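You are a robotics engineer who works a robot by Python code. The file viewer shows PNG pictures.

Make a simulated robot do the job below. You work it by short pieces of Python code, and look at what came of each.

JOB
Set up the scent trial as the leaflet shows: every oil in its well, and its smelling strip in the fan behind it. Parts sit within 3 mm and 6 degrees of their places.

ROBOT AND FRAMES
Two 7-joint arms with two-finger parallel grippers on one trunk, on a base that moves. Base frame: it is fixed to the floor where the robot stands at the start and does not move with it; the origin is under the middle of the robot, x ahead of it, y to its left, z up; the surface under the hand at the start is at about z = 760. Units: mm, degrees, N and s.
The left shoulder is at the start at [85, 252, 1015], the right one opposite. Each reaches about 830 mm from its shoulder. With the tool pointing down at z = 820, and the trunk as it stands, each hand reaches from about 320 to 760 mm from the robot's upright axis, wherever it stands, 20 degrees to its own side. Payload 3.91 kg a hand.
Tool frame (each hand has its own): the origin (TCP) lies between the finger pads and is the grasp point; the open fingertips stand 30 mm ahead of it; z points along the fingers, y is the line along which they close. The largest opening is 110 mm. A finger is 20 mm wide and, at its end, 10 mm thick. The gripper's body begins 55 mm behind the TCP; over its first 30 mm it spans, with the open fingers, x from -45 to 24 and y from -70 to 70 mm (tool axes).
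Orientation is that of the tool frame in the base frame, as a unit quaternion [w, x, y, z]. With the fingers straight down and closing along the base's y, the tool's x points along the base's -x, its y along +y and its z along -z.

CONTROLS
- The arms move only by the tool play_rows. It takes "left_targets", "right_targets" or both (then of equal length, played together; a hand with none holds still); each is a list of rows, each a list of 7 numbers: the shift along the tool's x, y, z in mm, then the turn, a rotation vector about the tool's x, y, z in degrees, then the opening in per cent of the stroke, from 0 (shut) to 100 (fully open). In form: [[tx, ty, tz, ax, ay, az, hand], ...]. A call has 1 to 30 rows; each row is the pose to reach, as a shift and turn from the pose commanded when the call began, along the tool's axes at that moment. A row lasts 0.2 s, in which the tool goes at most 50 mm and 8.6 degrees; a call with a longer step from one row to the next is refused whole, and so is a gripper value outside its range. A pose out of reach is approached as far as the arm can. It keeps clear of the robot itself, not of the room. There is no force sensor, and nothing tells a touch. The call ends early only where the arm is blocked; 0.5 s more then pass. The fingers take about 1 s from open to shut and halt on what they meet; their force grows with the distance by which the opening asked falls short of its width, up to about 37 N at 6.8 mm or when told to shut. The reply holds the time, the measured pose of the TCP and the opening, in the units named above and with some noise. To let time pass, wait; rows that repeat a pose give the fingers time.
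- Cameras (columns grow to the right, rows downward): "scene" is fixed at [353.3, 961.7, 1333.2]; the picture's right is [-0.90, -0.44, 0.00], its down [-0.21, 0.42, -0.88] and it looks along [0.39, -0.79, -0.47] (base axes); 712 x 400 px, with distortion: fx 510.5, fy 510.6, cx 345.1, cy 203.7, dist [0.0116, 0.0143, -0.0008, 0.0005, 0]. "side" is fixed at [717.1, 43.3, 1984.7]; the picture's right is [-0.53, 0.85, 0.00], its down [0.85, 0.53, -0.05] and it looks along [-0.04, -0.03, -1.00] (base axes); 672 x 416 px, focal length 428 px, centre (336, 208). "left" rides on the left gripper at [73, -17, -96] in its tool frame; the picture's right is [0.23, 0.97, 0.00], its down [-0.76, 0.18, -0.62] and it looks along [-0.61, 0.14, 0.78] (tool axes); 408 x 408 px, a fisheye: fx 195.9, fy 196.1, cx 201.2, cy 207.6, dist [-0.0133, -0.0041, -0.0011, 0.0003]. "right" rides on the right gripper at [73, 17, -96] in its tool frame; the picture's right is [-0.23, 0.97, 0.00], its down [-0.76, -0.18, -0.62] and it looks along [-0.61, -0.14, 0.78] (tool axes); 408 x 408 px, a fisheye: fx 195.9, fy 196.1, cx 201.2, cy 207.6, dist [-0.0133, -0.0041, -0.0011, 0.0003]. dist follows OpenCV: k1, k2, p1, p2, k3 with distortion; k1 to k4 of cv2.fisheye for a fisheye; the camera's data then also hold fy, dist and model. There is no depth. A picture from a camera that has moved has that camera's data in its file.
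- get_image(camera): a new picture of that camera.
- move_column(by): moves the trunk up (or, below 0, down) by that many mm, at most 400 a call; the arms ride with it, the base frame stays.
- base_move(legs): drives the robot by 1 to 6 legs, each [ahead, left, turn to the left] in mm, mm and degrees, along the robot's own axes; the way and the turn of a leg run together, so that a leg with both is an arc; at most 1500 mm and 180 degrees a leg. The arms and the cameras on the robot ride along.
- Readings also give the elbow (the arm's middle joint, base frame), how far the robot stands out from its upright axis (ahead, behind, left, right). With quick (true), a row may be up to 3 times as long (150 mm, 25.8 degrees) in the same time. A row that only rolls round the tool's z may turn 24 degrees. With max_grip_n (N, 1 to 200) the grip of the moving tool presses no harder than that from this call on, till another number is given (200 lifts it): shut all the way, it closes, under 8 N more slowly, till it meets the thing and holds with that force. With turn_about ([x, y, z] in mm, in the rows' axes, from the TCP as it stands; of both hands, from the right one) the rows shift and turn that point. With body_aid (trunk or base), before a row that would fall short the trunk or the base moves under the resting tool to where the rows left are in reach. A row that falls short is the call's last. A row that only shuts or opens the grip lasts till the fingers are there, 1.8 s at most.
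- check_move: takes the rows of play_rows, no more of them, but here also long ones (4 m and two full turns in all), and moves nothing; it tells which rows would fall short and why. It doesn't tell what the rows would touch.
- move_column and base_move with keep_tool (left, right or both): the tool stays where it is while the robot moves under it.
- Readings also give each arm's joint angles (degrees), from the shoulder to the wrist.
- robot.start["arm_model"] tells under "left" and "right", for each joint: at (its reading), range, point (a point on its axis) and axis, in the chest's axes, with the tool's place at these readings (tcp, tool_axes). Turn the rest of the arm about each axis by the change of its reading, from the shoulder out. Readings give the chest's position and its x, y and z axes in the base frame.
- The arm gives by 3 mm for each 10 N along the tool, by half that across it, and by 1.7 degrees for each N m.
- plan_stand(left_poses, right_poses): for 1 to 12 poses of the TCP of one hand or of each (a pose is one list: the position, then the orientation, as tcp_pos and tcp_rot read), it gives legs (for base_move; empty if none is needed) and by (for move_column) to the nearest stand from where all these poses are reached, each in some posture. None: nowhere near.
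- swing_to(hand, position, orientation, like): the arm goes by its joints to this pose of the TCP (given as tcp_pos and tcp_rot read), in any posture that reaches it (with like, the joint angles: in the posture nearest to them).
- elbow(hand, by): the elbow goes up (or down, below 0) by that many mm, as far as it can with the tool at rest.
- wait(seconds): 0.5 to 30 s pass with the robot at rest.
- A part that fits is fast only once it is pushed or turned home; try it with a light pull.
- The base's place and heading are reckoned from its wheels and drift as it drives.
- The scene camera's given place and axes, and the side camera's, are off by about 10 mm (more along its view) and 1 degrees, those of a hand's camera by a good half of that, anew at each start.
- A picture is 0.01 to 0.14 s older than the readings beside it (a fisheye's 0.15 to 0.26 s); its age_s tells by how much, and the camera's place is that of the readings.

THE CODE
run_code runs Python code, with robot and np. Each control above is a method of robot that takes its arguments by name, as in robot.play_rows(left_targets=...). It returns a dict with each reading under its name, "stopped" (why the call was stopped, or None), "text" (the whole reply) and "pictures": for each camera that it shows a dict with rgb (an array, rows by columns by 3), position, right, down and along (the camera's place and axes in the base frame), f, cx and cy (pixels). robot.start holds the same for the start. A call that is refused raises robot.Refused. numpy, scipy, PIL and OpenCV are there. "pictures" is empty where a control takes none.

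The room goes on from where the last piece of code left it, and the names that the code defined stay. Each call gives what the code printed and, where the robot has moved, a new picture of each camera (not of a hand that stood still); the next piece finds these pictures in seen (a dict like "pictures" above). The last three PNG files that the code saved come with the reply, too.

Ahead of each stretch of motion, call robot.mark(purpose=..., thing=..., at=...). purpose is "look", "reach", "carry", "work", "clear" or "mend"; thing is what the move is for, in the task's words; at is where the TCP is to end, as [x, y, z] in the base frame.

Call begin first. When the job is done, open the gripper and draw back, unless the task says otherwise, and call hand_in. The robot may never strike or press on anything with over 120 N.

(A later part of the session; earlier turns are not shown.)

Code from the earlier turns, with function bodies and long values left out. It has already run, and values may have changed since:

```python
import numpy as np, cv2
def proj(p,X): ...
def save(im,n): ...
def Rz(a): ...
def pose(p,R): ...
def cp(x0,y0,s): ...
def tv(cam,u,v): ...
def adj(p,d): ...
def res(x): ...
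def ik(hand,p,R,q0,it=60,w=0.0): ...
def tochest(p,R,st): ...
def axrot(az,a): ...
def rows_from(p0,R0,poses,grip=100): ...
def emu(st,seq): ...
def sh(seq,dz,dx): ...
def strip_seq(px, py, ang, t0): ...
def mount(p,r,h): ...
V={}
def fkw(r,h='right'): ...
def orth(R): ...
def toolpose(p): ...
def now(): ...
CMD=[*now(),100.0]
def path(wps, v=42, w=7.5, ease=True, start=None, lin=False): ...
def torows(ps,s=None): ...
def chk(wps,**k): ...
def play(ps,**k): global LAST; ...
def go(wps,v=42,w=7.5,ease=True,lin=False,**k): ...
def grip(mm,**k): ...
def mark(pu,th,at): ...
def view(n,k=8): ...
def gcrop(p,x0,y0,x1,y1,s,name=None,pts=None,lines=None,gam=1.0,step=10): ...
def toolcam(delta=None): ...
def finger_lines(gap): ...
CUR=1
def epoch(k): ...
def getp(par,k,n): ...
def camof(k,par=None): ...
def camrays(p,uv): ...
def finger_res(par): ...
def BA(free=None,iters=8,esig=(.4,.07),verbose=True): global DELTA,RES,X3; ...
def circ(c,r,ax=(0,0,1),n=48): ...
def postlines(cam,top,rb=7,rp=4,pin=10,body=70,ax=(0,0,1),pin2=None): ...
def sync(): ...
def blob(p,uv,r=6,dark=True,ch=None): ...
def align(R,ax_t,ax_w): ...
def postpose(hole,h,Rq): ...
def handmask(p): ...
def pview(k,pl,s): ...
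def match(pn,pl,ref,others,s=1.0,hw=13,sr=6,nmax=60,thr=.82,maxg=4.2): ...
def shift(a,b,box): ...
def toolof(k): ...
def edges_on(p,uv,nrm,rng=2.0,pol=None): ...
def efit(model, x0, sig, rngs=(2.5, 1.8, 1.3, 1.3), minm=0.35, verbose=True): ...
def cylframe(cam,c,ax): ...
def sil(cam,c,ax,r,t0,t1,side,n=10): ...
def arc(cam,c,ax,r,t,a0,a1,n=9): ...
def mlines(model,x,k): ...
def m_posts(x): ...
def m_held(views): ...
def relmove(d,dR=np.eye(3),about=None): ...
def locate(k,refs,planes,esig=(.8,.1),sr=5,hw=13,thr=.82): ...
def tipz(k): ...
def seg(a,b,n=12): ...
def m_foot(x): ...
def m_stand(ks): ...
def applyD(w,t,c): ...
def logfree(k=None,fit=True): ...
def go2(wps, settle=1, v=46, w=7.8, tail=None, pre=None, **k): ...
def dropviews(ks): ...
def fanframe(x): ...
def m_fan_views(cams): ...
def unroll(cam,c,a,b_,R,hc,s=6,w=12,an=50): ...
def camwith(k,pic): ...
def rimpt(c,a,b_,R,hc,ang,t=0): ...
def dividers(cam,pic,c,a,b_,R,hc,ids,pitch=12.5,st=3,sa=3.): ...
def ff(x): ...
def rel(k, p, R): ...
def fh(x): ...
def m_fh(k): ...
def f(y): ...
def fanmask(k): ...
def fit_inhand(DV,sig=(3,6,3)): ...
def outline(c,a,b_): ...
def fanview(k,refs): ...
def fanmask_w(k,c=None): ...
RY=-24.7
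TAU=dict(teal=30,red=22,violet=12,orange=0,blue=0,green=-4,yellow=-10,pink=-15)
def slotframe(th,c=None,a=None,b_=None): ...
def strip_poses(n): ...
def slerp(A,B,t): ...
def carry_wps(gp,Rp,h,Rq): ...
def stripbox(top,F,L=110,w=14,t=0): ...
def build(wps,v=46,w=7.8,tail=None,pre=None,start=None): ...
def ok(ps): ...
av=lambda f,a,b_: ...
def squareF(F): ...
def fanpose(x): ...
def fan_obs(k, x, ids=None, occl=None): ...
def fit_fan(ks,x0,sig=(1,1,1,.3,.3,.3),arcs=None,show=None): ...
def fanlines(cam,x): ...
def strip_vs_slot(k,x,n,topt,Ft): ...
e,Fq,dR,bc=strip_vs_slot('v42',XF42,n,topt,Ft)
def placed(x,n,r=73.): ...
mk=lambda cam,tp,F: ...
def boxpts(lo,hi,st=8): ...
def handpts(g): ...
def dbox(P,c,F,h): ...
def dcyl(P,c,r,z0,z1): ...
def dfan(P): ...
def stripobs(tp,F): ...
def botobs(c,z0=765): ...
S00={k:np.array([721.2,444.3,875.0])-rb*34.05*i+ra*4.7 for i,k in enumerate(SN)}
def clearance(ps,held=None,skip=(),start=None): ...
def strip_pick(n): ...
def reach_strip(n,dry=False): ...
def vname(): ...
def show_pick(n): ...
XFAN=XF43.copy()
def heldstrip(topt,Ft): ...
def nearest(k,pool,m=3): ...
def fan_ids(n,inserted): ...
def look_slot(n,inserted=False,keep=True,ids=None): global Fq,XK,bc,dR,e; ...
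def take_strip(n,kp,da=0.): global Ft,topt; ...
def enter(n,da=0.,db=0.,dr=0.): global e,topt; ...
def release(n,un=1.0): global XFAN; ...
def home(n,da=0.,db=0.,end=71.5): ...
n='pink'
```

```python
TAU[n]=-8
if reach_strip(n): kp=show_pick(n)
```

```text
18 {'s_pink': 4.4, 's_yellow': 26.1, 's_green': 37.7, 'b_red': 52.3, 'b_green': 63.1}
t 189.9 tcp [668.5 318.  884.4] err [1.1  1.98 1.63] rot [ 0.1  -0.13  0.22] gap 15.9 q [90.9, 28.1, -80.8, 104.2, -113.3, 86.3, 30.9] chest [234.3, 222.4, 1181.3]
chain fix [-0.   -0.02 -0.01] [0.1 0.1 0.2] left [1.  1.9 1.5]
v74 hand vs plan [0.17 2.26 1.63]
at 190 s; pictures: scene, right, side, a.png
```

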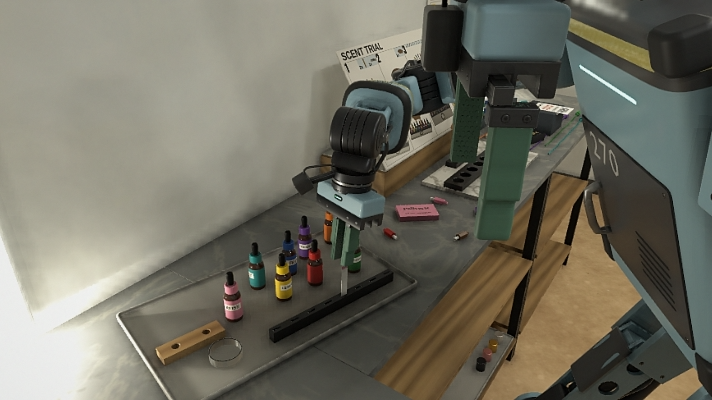

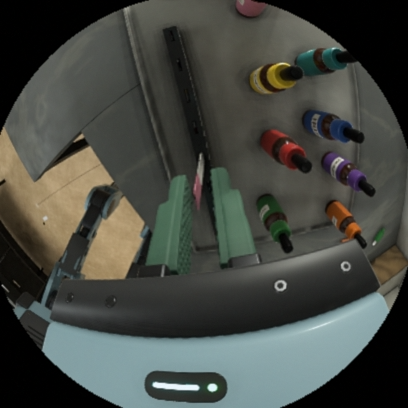

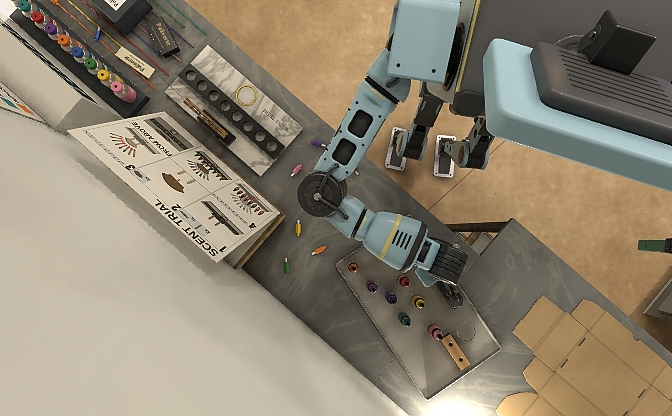

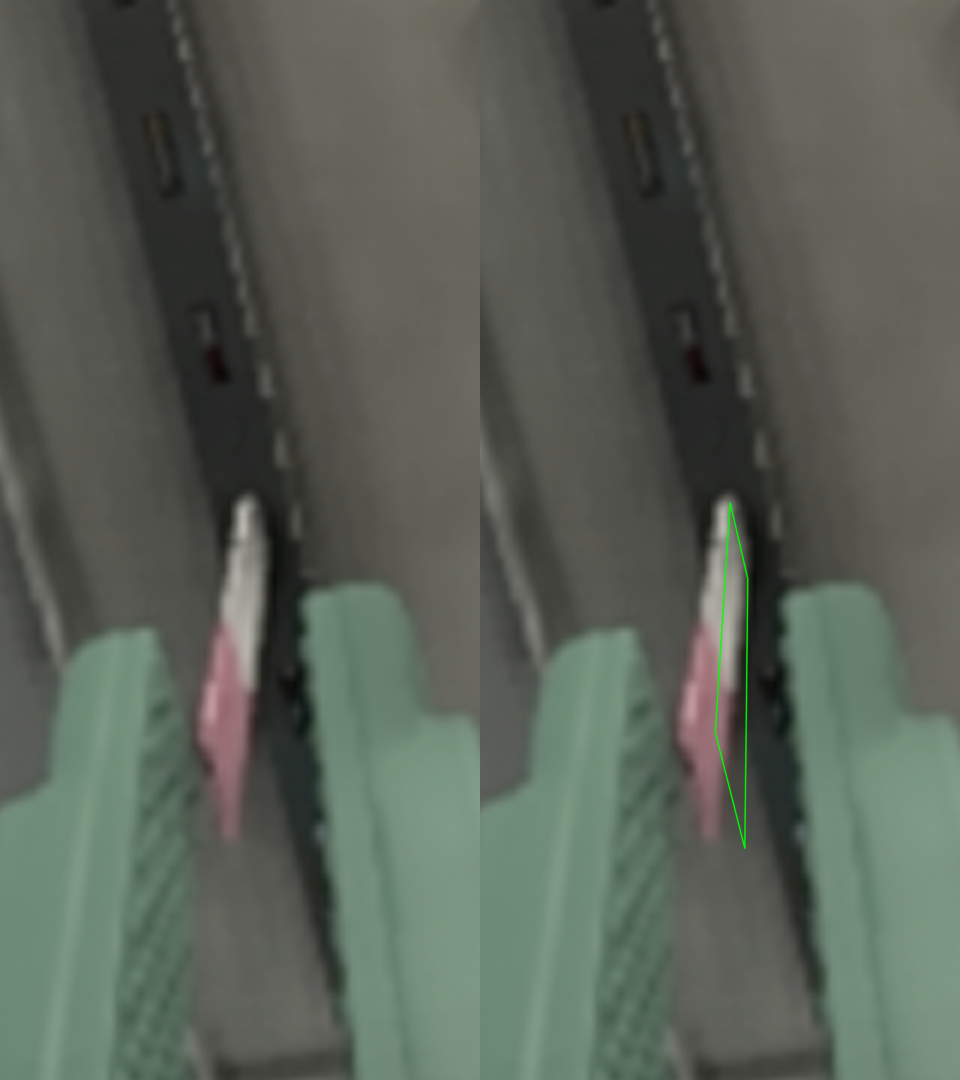

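```python
if take_strip(n,kp,-.4):
    logfree(); XFAN[0],XFAN[1]=647.1,-391.7; kh=look_slot(n)
```

```text
19 {'held/fan': 6.1, 'held/s_yellow': 7.9, 'held/b_green': 22.9, 's_yellow': 27.6, 'held/s_green': 28.7}
t 190.9 tcp [668.1 317.4 883.5] err [1.16 0.98 0.52] rot [ 0.18 -0.07  0.12] gap 0.0 q [90.9, 28.0, -80.8, 104.1, -113.2, 86.3, 30.9] chest [234.2, 222.5, 1181.3]
t 195.2 tcp [ 671.1 -245.1  986.6] err [-0.83 -0.5  -1.88] rot [ 0.01 -0.14 -0.25] gap 0.0 q [96.6, 101.2, -80.7, 121.0, -112.1, 109.1, -39.4] chest [236.4, 222.9, 1180.2]
chain fix [ 0.01 -0.02 -0.01] [-0.2 -0.2 -0.2] left [-0.7 -0.3 -1.6]
slab {'v70': 26, 'v73': 27, 'v65': 19} leaf {'v70': 43, 'v73': 45, 'v65': 39} tabR {} tabM {'v70': 1, 'v73': 1, 'v65': 1} 
v75 [ 0.46 -1.76  1.49 -0.22  0.03 -0.02]
fan [ 6.4710e+02 -3.9170e+02  9.1901e+02 -4.0000e-02 -1.7000e-01  0.0000e+00] n 0 d(a,b,z) [0. 0. 0.] div res [[], []]
v75 end (a, across, radius) [ -1.02  -0.75 100.74] turn [ 0.19 -0.07  0.3 ]
crop (np.int64(181), np.int64(114), np.int64(227), np.int64(204)) 12.22
at 195 s; pictures: scene, right, side, a.png
```

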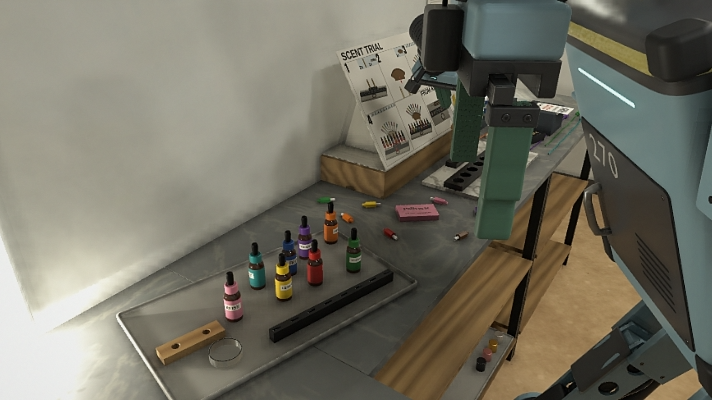

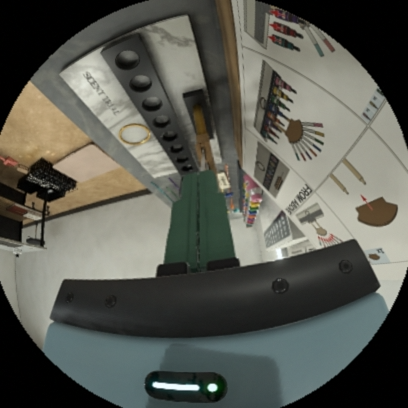

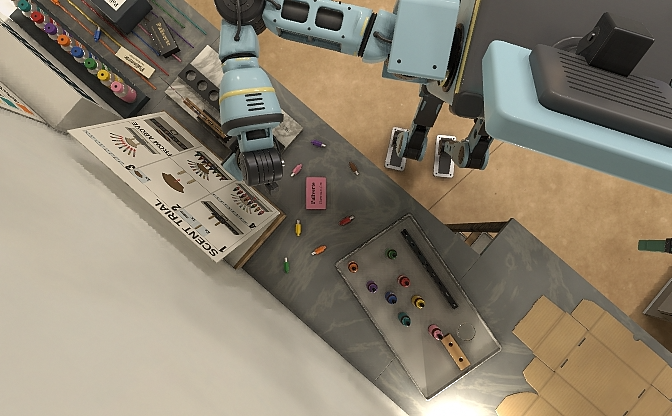

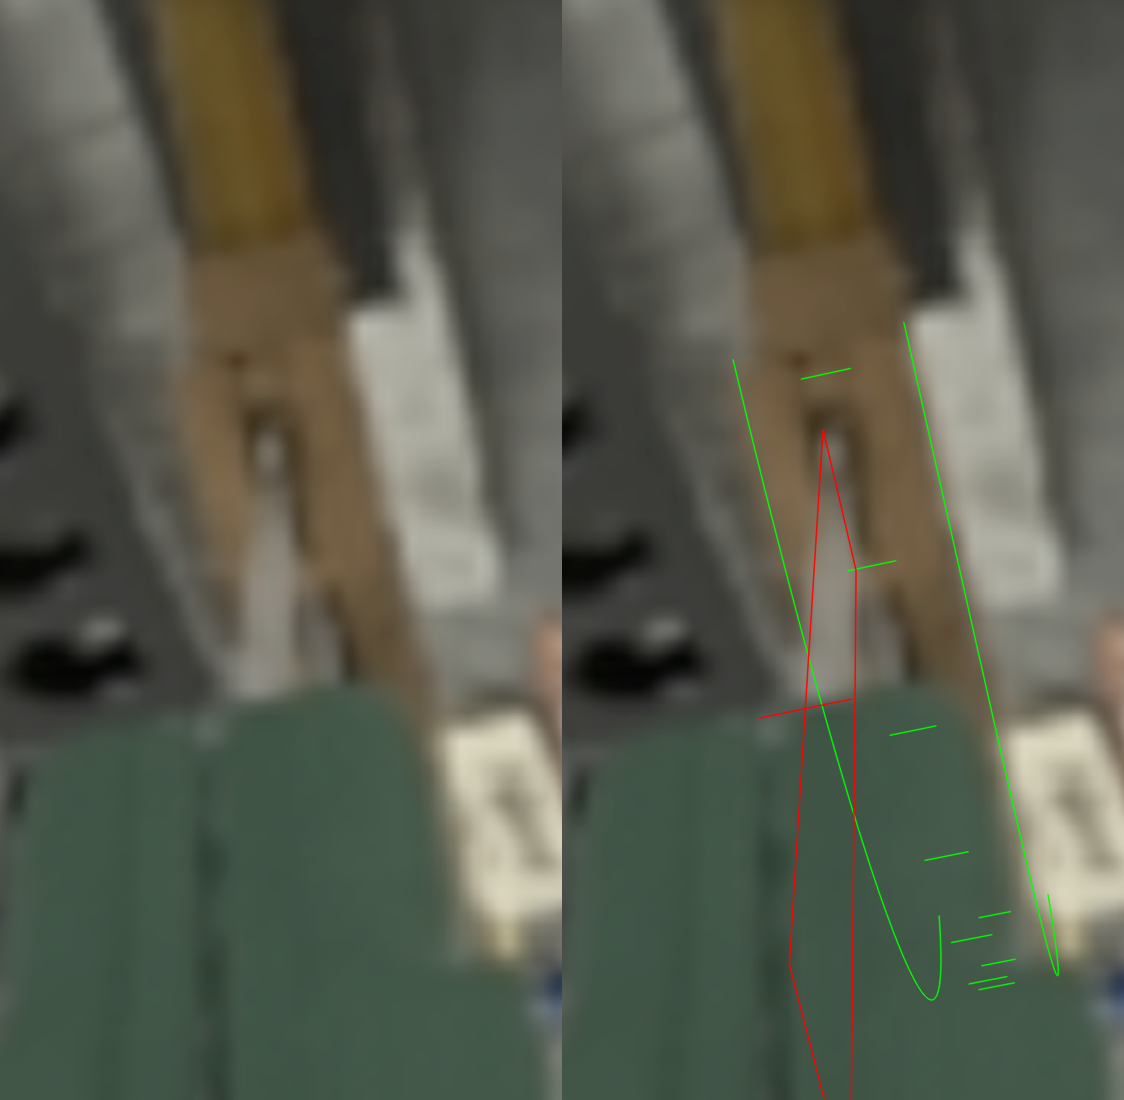

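```python
k=enter(n,.55,.6,0)
```

```text
t 196.7 tcp [ 670.7 -252.2  980.7] err [-0.19  1.3   1.68] rot [ 0.14 -0.04  0.  ] gap 0.0 q [95.7, 102.2, -81.5, 120.5, -112.7, 106.7, -40.7] chest [236.3, 222.7, 1180.2]
slab {'v75': 37, 'v70': 27, 'v73': 26} leaf {'v75': 40, 'v70': 42, 'v73': 43} tabR 0 tabM {'v75': 1, 'v70': 1, 'v73': 1} 
v76 [-0.55 -2.5  -0.35 -0.15  0.04 -0.03]
fan [ 6.4710e+02 -3.9170e+02  9.1901e+02 -4.0000e-02 -1.7000e-01  0.0000e+00] n 0 d(a,b,z) [0. 0. 0.] div res [[], []]
v76 end (a, across, radius) [-0.87  0.09 89.56] turn [-0.2   0.06 -0.25]
crop (np.int64(181), np.int64(113), np.int64(227), np.int64(203)) 12.22
at 197 s; pictures: scene, right, side, a.png
```

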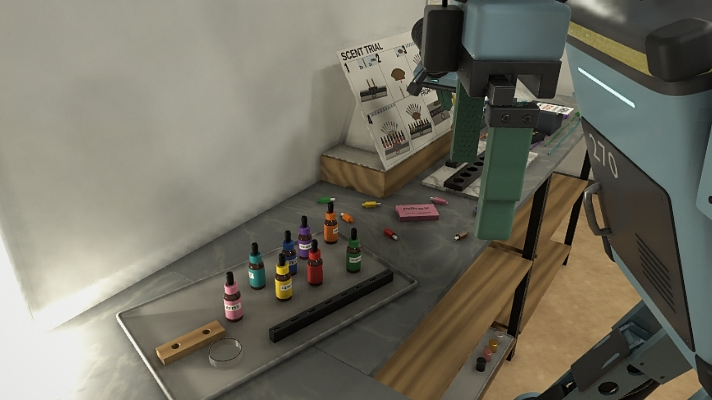

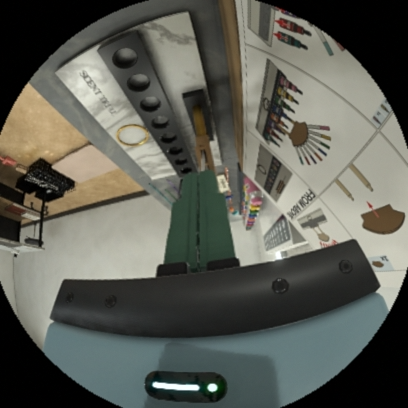

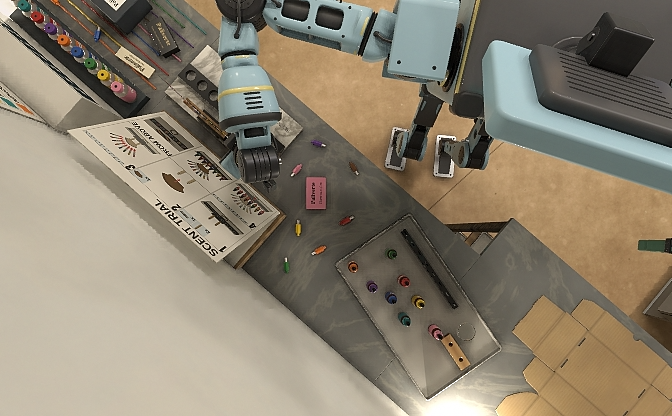

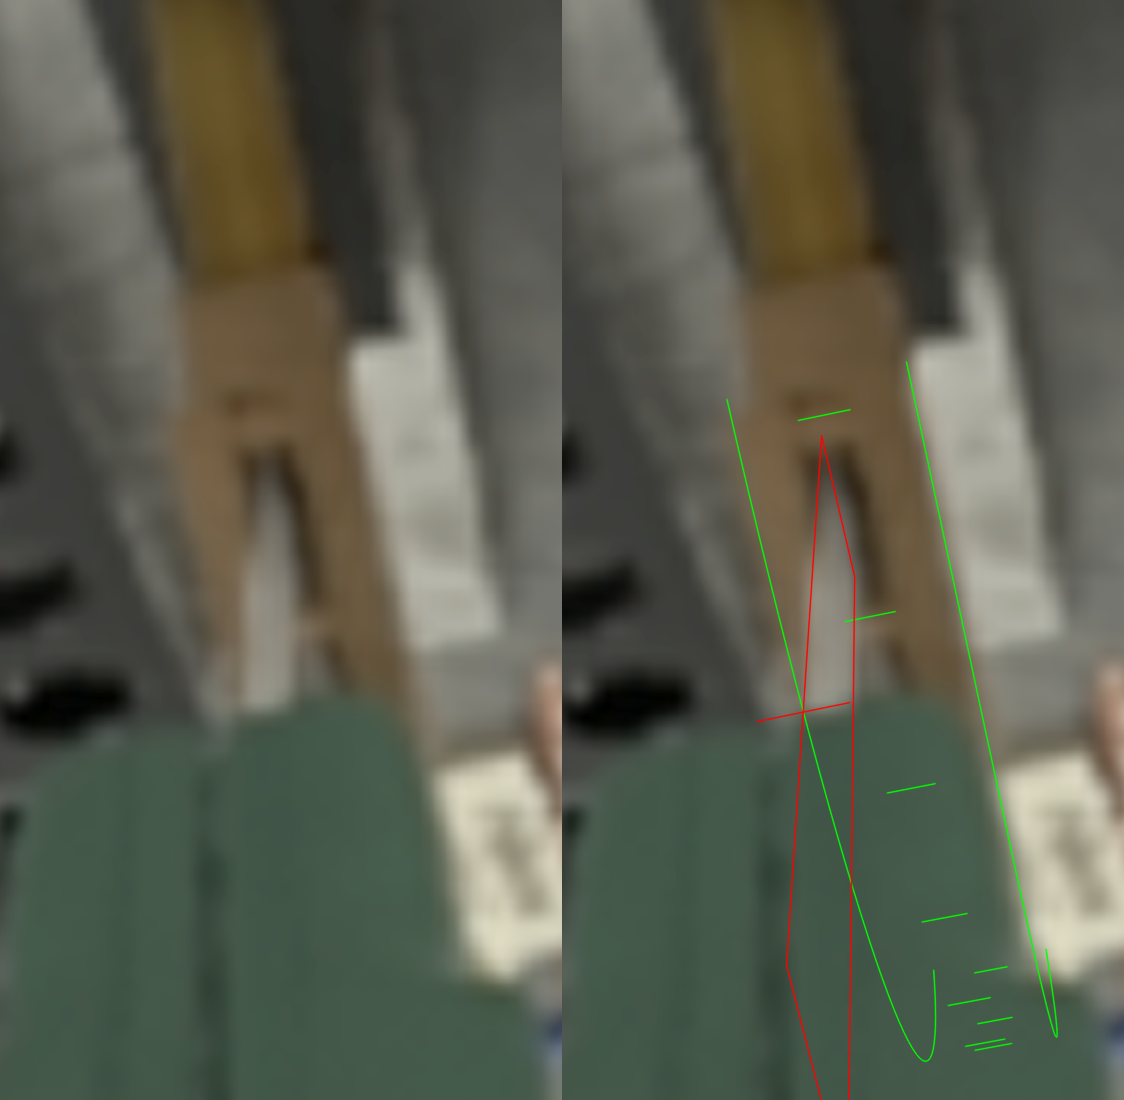

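```python
p=CMD[0]+Fq[:,0]*.3-Fq[:,1]*.3; R=CMD[1]; u=Fq[:,2]
mark('work',n+' strip',p-u*15.5)
play([(p-u*d,R,0) for d in(3.5,7,7)])
k=look_slot(n,True,False)
if e[2]<84:
    p=CMD[0]; r0=e[2]; play([(p-u*(r0-r),R,0) for r in(77.5,74,72.3,72.3)]); k=look_slot(n,True,False)
    if e[2]<75.6: k=release(n,max(1,e[2]-72.5))
```

```text
t 197.6 tcp [ 670.9 -258.4  973.2] err [ 0.54 -0.06 -0.76] rot [ 0.08  0.05 -0.13] gap 0.0 q [95.0, 102.5, -82.2, 119.8, -113.3, 105.3, -41.1] chest [236.2, 222.8, 1180.2]
slab {'v75': 31, 'v70': 26, 'v73': 25} leaf {'v75': 38, 'v70': 44, 'v73': 44} tabR {} tabM {'v75': 1, 'v70': 1, 'v73': 1} 
v77 [-0.39 -1.16  1.49 -0.13  0.03  0.04]
fan [ 6.4710e+02 -3.9170e+02  9.1901e+02 -4.0000e-02 -1.7000e-01  0.0000e+00] n 0 d(a,b,z) [0. 0. 0.] div res [[], []]
v77 end (a, across, radius) [ 0.27  0.23 82.15] turn [-0.15 -0.03 -0.26]
crop (np.int64(181), np.int64(113), np.int64(227), np.int64(203)) 12.22
t 198.4 tcp [ 670.  -262.6  969.1] err [0.78 2.25 2.4 ] rot [ 0.04  0.15 -0.19] gap 0.0 q [94.3, 102.9, -82.9, 119.2, -113.9, 103.8, -41.5] chest [236.0, 223.3, 1180.2]
slab {'v75': 34, 'v70': 25, 'v73': 24} leaf {'v75': 39, 'v70': 43, 'v73': 44} tabR {} tabM {'v70': 1} 
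v78 [-0.1  -2.69 -0.42 -0.11 -0.02  0.05]
fan [ 6.4710e+02 -3.9170e+02  9.1901e+02 -4.0000e-02 -1.7000e-01  0.0000e+00] n 0 d(a,b,z) [0. 0. 0.] div res [[], []]
v78 end (a, across, radius) [5.600e-01 1.000e-02 7.377e+01] turn [-0.11 -0.09 -0.24]
crop (np.int64(181), np.int64(113), np.int64(227), np.int64(203)) 12.22
t 200.0 tcp [ 674.2 -243.3 1005.2] err [ 1.   -1.68 -1.64] rot [ 0.01 -0.18 -0.13] gap 20.0 q [96.2, 101.0, -77.0, 120.9, -110.5, 111.6, -40.9] chest [236.3, 222.7, 1180.2]
slab {'v75': 34, 'v70': 29, 'v73': 27} leaf {'v75': 41, 'v70': 38, 'v73': 42} tabR 0 tabM {'v75': 2, 'v70': 2, 'v73': 1} 
v79 [-0.13 -0.27  0.49 -0.11  0.12  0.05]
fan [ 6.4710e+02 -3.9170e+02  9.1901e+02 -4.0000e-02 -1.7000e-01  0.0000e+00] n 0 d(a,b,z) [0. 0. 0.] div res [[], []]
at 200 s; pictures: scene, right, side, a.png, b.png
```

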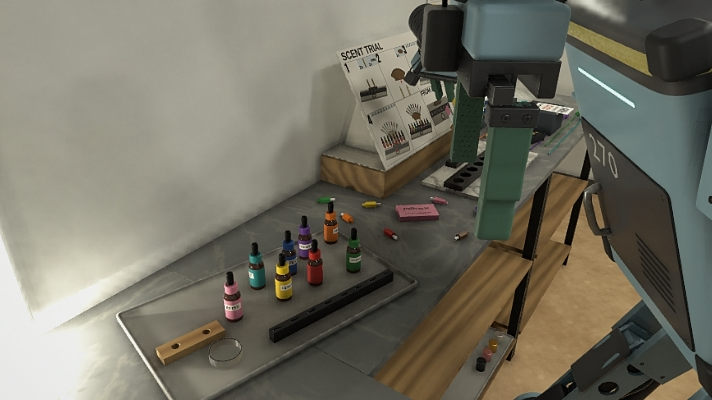

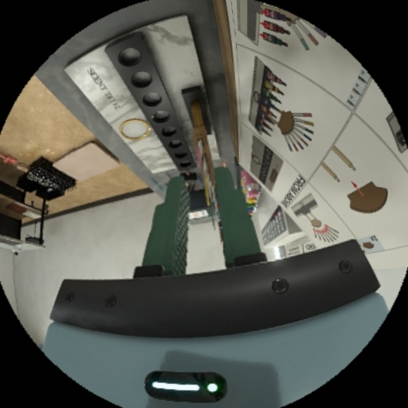

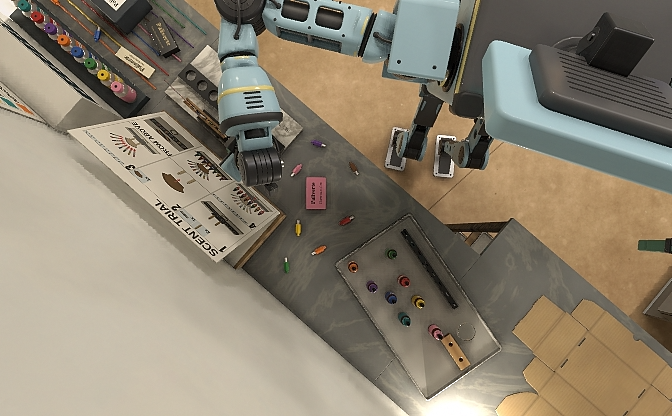

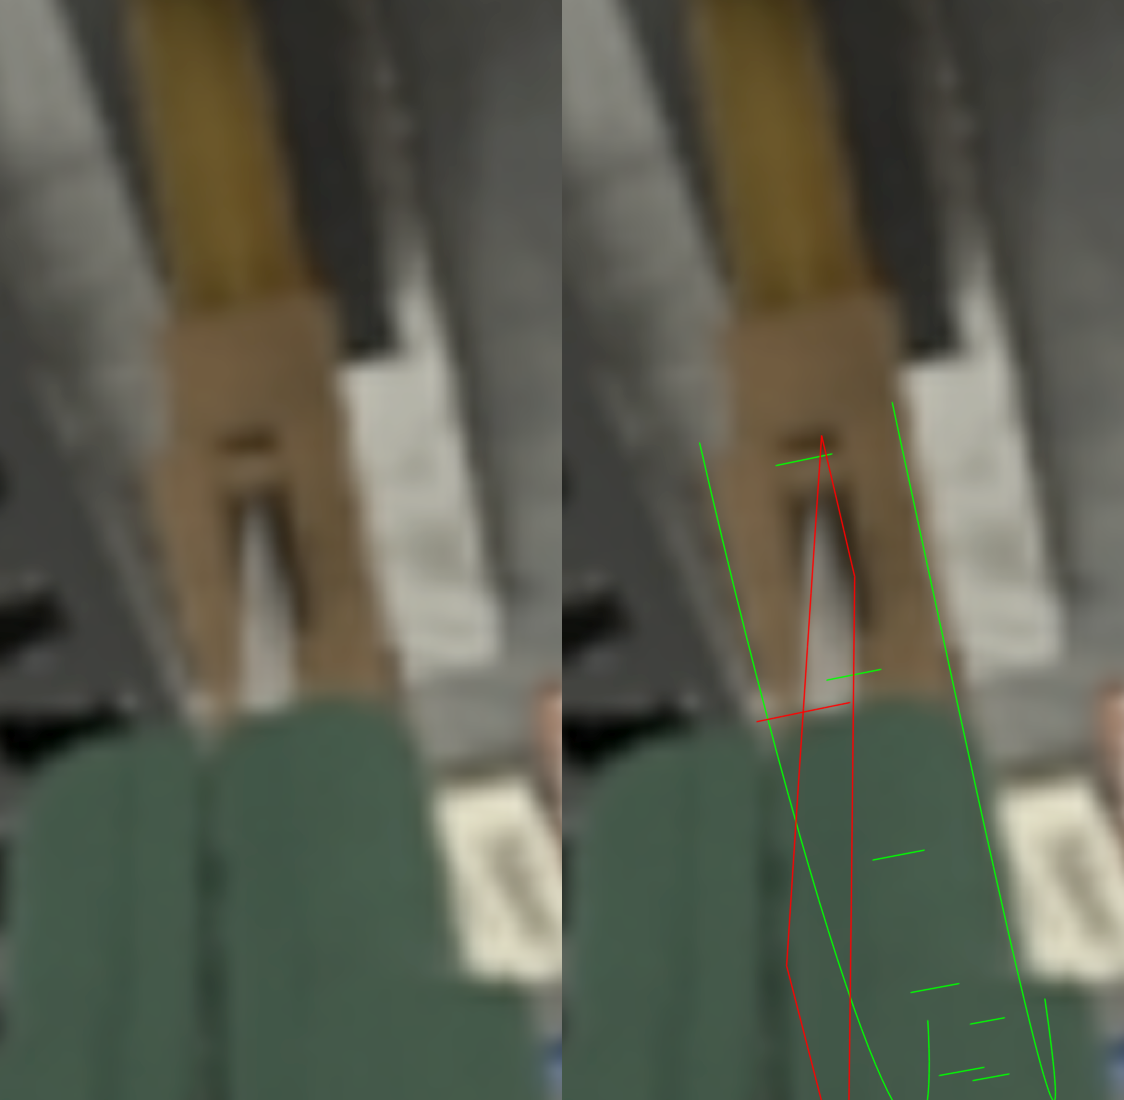

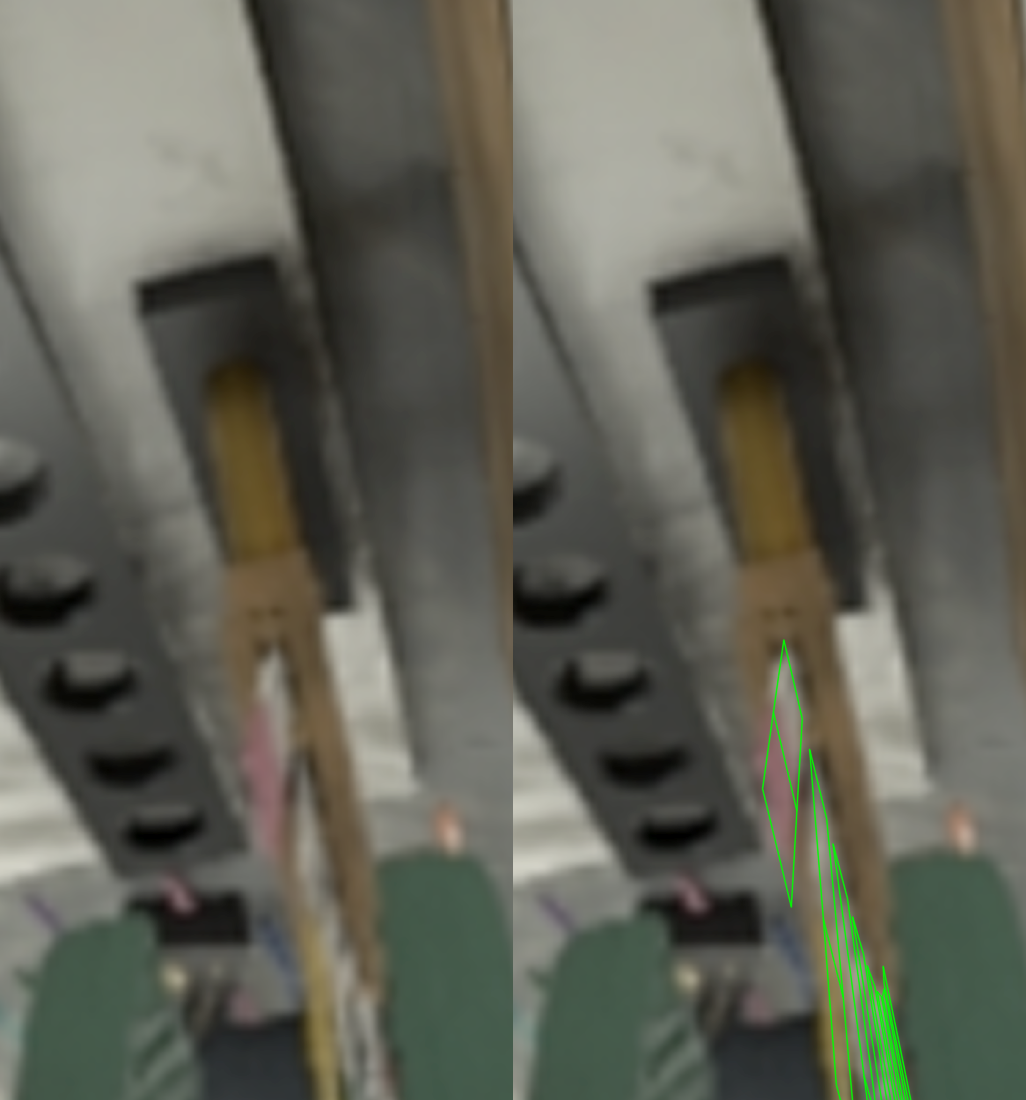

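```python
W0=np.array([582.,-380,784])
def wellsof(x): 
    a=Rz(x[3])[:,0]; b=Rz(x[3])[:,1]; return np.array([x[:3]+b*x[4]*(3.5-i) for i in range(8)])
ims=[]
for k in ['v24','v33','v55','v63']:
    cam=camof(k); Wc=wellsof(np.r_[W0,-10,45]); uv=proj(cam,Wc); u0,v0=uv.min(0)-25; u1,v1=uv.max(0)+25; print(k,cam['position'].round(),u0,v0,u1,v1)
    s=1000/max(v1-v0,u1-u0); im=gcrop(V[k],u0,v0,u1,v1,s,gam=.6,lines=[proj(cam,circ(c,15)) for c in Wc]); ims.append(im)
H=max(i.shape[0] for i in ims); save(np.hstack([np.pad(i,((0,H-i.shape[0]),(0,4),(0,0))) for i in ims]),'a.png')
```

```text
v24 [ 585. -272.  977.] 54.28705814755193 -17.255026101011396 265.68499026814857 214.50540690624715
v33 [ 666. -361. 1247.] 143.9731967221145 73.99697615472954 222.32362336733266 246.60510607722787
v55 [ 666. -354. 1137.] 117.68221837494019 22.330696366283405 211.75164320453948 223.49747372547262
v63 [ 678. -290. 1141.] 114.7610425210161 16.943432705929183 211.97989724605063 206.5708130398957
at 200 s; pictures: none, as the robot has not moved
```

```python
print([i.shape for i in ims])
import os; print(os.getcwd(),os.path.getsize('a.png'))
save(np.hstack([np.pad(i,((0,H-i.shape[0]),(0,4),(0,0))) for i in ims[1:]]),'b.png')
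```

```text
[(999, 912, 3), (1000, 453, 3), (999, 467, 3), (1000, 512, 3)]
/workdir/runs/start0 1620721
at 200 s; pictures: b.png
```

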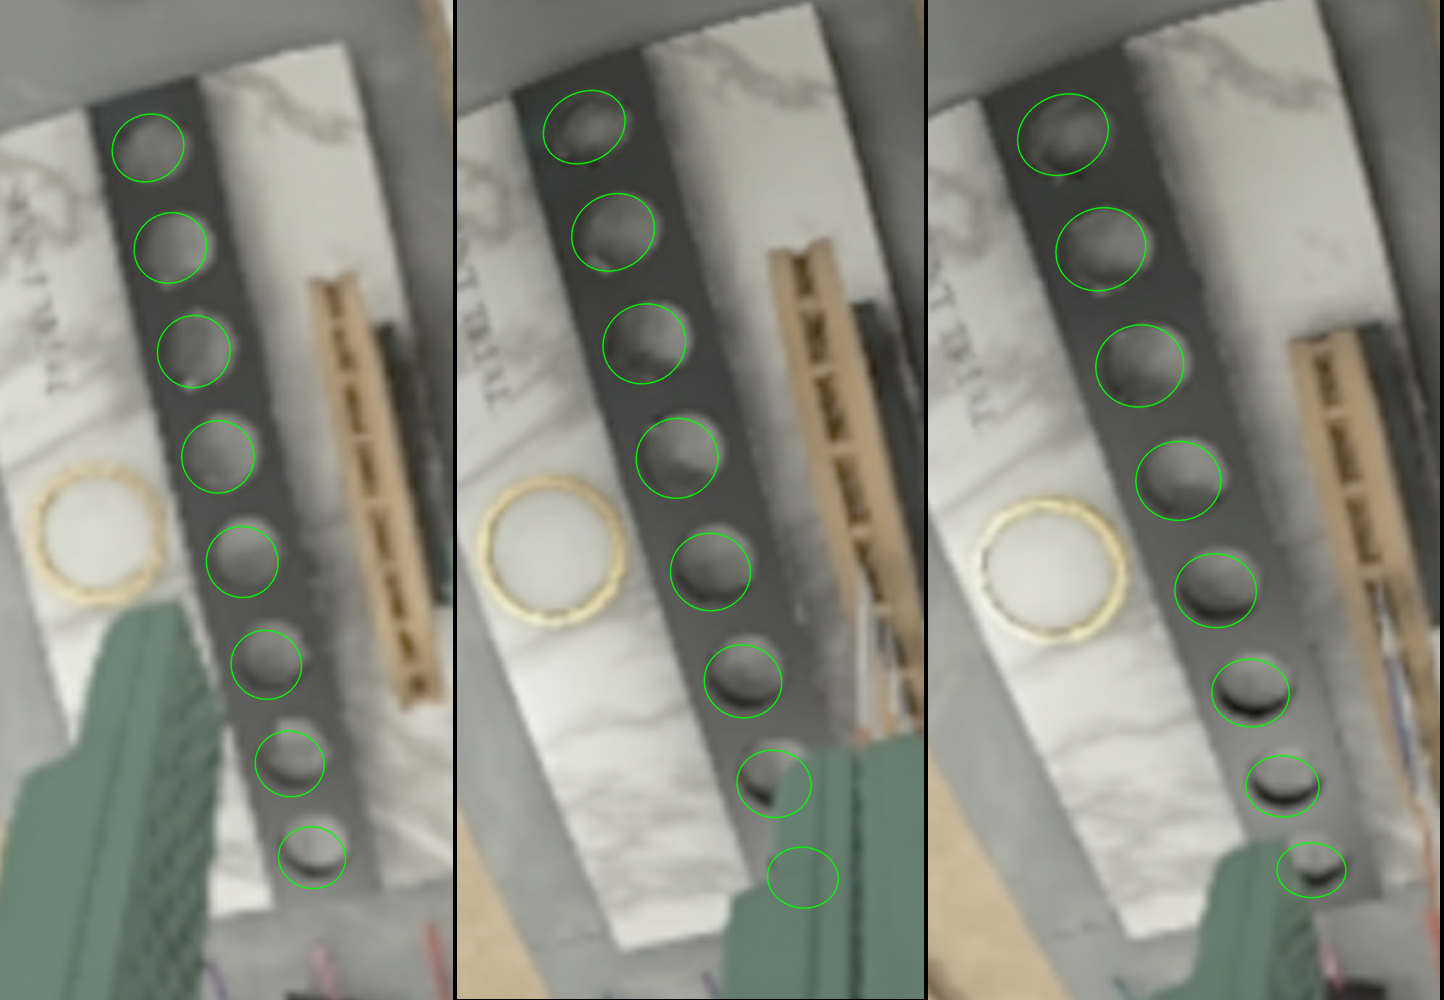

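```python
Wc=wellsof(np.r_[584,-379,784,-10,44])
for k in V:
    if k[0]=='v':
        cam=camof(k); d=np.linalg.norm(Wc-cam['position'],axis=1); 
        if d.min()<300: print(k,cam['position'].round(),d.min().round(),d.argmin(),end=' | ')
ims=[]
for k in ['v21','v24']:
    cam=camof(k); uv=proj(cam,Wc); u0,v0=np.maximum(uv.min(0)-30,0); u1,v1=uv.max(0)+30
    s=950/max(v1-v0,u1-u0); save(gcrop(V[k],u0,v0,u1,v1,s,gam=.55),k+'.png')
```

```text
v5 [ 570. -248.  982.] 202.0 1 | v6 [ 570. -347.  929.] 146.0 3 | v7 [ 569. -344.  921.] 139.0 3 | v8 [ 568. -341.  911.] 129.0 3 | v9 [ 569. -341.  905.] 123.0 3 | v10 [ 569. -342.  906.] 124.0 3 | v11 [ 569. -342.  911.] 129.0 3 | v12 [ 569. -341.  911.] 129.0 3 | v13 [ 570. -343.  920.] 138.0 3 | v14 [ 569. -341.  904.] 122.0 3 | v15 [ 570. -342.  908.] 126.0 3 | v16 [ 569. -341.  904.] 123.0 3 | v17 [ 569. -340.  911.] 130.0 3 | v18 [ 569. -341.  911.] 130.0 3 | v21 [ 591. -281.  941.] 158.0 1 | v22 [ 593. -282.  930.] 147.0 1 | v23 [ 592. -281.  925.] 141.0 1 | v24 [ 585. -272.  977.] 194.0 1 | v27 [ 655. -357. 1047.] 271.0 3 | v28 [ 655. -356. 1047.] 272.0 3 | v29 [ 665. -361. 1044.] 272.0 3 | v30 [ 666. -360. 1036.] 264.0 3 | v31 [ 665. -361. 1029.] 257.0 3 | v41 [ 647. -457. 1071.] 296.0 5 | v42 [ 647. -457. 1070.] 296.0 5 | v71 [ 693. -200. 1062.] 291.0 0 | v72 [ 692. -207. 1051.] 280.0 0 | v75 [ 705. -144. 1021.] 269.0 0 | v76 [ 703. -151. 1014.] 259.0 0 | v77 [ 703. -156. 1008.] 253.0 0 | v78 [ 703. -162. 1002.] 245.0 0 | v79 [ 707. -140. 1039.] 286.0 0 |
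at 200 s; pictures: v21.png, v24.png
```

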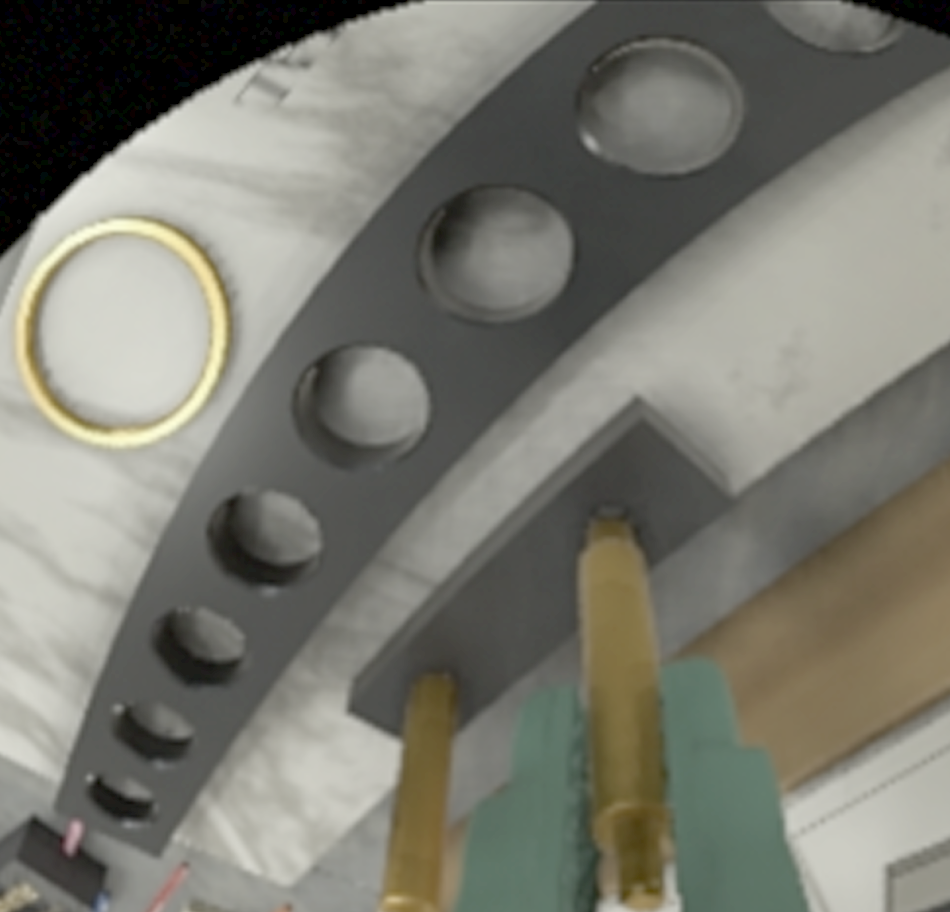

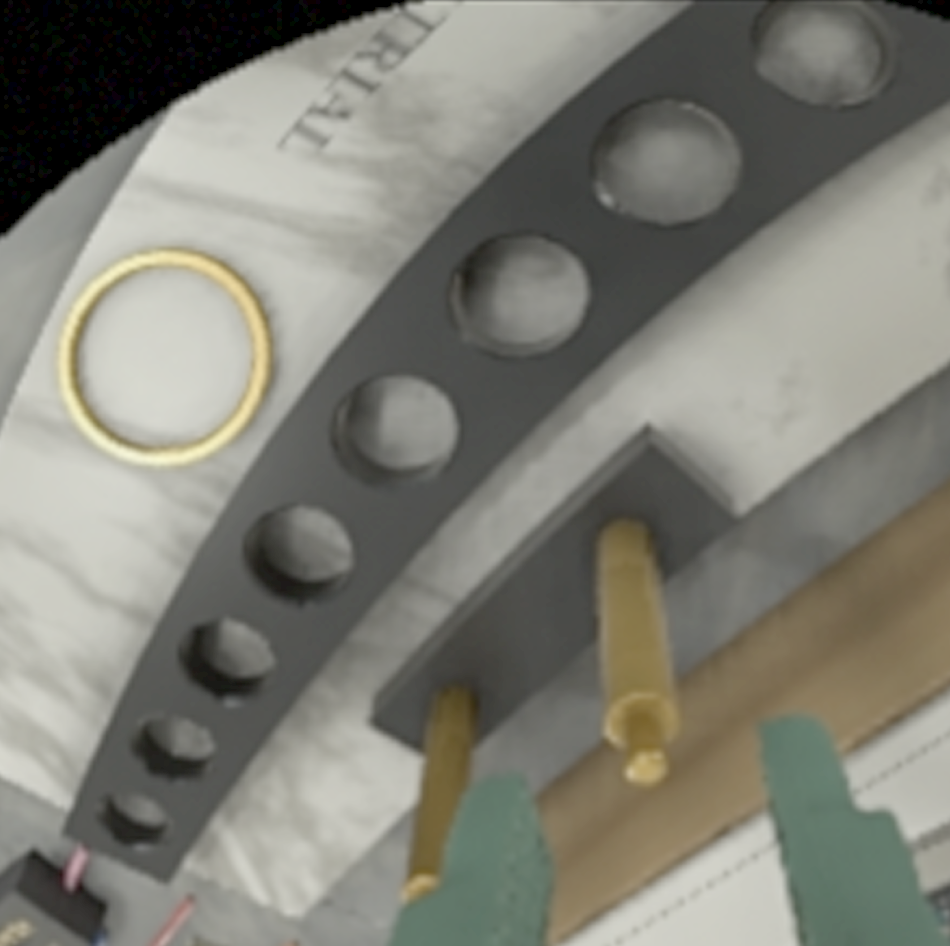

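```python
print({k:(epoch(k)==CUR) for k in['v5','v6','v21','v24']})
def vis(k,L):
    cam=camof(k); uv=proj(cam,L); m=handmask(V[k]); r=np.hypot(uv[:,0]-201,uv[:,1]-207)
    u=np.clip(uv.astype(int),0,407); return (m[u[:,1],u[:,0]]>0)&(r<200)&(uv.min(1)>2)
KS=['v6','v13','v21','v22','v24','v28','v31','v33','v38','v41']
CM={k:camof(k) for k in KS}
x0=np.r_[584,-379,784,-10,44,15.5]
use=[(k,i) for k in KS for i in range(8) if vis(k,circ(wellsof(x0)[i],17)).all() and np.linalg.norm(wellsof(x0)[i]-CM[k]['position'])<340]
print(len(use),use)
def model(x): 
    Wc=wellsof(x); return [(k,CM[k],circ(Wc[i],x[5],n=36)) for k,i in use]
XW=efit(model,x0,[3,3,3,1,1,1],rngs=(2.5,2,1.5,1.3,1.3),minm=.25)
Wc=wellsof(XW); print(Wc.round(1))
for k in ['v21','v13','v28']:
    cam=camof(k); uv=proj(cam,Wc); u0,v0=np.maximum(uv.min(0)-30,0); u1,v1=uv.max(0)+30
    s=950/max(v1-v0,u1-u0); save(gcrop(V[k],u0,v0,u1,v1,s,gam=.55,lines=[proj(cam,circ(c,XW[5])) for c in Wc]),k+'.png')
```

```text
{'v5': True, 'v6': True, 'v21': True, 'v24': True}
41 [('v6', 4), ('v6', 5), ('v6', 6), ('v6', 7), ('v13', 4), ('v13', 5), ('v13', 6), ('v13', 7), ('v21', 2), ('v21', 3), ('v21', 4), ('v21', 5), ('v21', 6), ('v21', 7), ('v22', 2), ('v22', 3), ('v22', 4), ('v22', 5), ('v22', 6), ('v22', 7), ('v24', 1), ('v24', 2), ('v24', 3), ('v24', 4), ('v24', 5), ('v24', 6), ('v24', 7), ('v28', 0), ('v31', 0), ('v31', 1), ('v31', 2), ('v31', 3), ('v38', 4), ('v38', 5), ('v38', 6), ('v38', 7), ('v41', 2), ('v41', 3), ('v41', 4), ('v41', 5), ('v41', 6)]
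fit [ 584.43 -378.38  785.29  -10.12   43.79   14.7 ] sd [0.03 0.04 0.08 0.02 0.02 0.02] rms px 0.63
[[ 611.4 -227.5  785.3]
 [ 603.7 -270.6  785.3]
 [ 596.  -313.7  785.3]
 [ 588.3 -356.8  785.3]
 [ 580.6 -399.9  785.3]
 [ 572.9 -443.   785.3]
 [ 565.2 -486.2  785.3]
 [ 557.5 -529.3  785.3]]
at 200 s; pictures: v21.png, v13.png, v28.png
```

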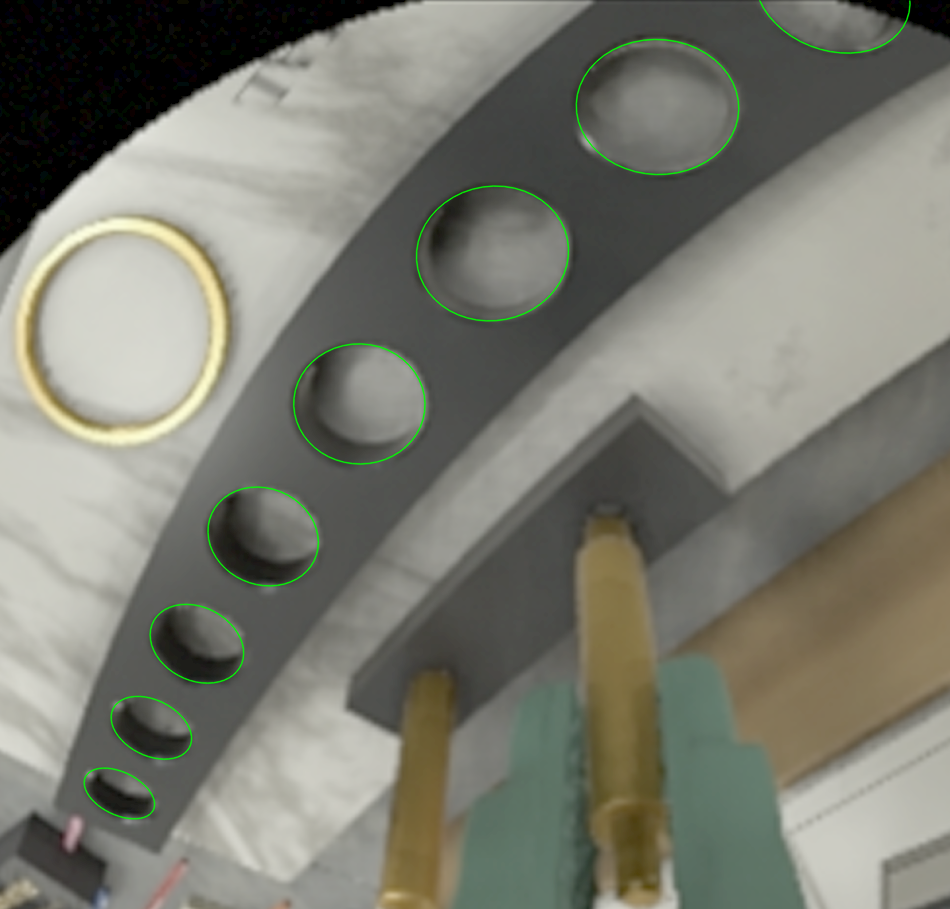

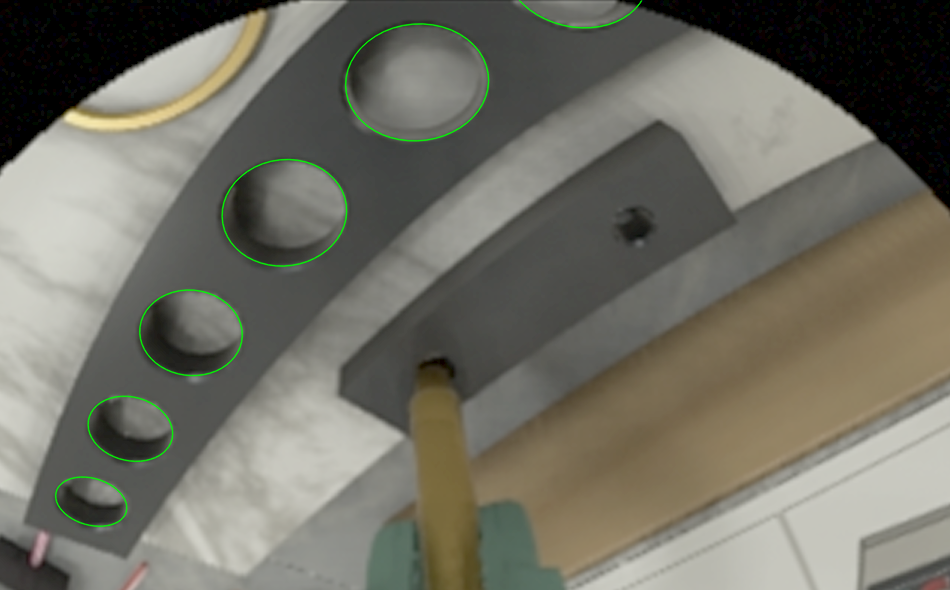

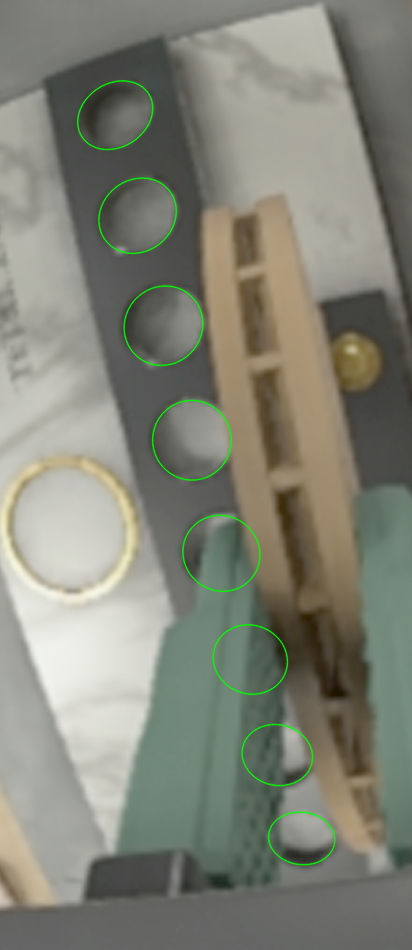

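```python
BN=['pink','yellow','green','blue','orange','violet','red','teal']
def bcrop(k,n,c=None,lines=None,size=330,gam=.7):
    cam=camof(k); c=X3[n] if c is None else c; P=np.vstack([circ([c[0],c[1],765],18),circ([c[0],c[1],858],9)]); uv=proj(cam,P); m=(uv.min(0)+uv.max(0))/2; h=(uv.max(0)-uv.min(0)).max()/2+3
    im=gcrop(V[k],m[0]-h,m[1]-h,m[0]+h,m[1]+h,size/(2*h),gam=gam,lines=lines); im=cv2.resize(im,(size,size))
    d=cam['position']-c; cv2.putText(im,'%s az%d'%(k,np.degrees(np.arctan2(d[1],d[0]))),(3,14),0,.5,(255,255,0),1); return im
BK=['v19','v25','v34','v35','v44','v49','v54','v59','v64','v69','v74','scene']
for k in BK: print(k,camof(k)['position'].round())
rows=[]
for n in ['red','yellow','green']:
    ks=[k for k in BK if k=='scene' or vis(k,np.array([[X3[n][0],X3[n][1],z] for z in(770,810)])).all()]
    ks=sorted(ks,key=lambda k:np.linalg.norm(camof(k)['position']-X3[n]) if k!='scene' else 0)[:5]
    rows.append(np.hstack([bcrop(k,n,size=300) for k in ks]))
save(np.vstack(rows),'a.png')
```

```text
v19 [738. 449. 915.]
v25 [924. 479. 982.]
v34 [711. 387. 960.]
v35 [713. 386. 920.]
v44 [755. 470. 936.]
v49 [677. 302. 951.]
v54 [766. 502. 970.]
v59 [725. 406. 971.]
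v64 [680. 308. 976.]
v69 [746. 452. 981.]
v74 [706. 365. 981.]
scene [ 359.  957. 1331.]
at 200 s; pictures: a.png
```

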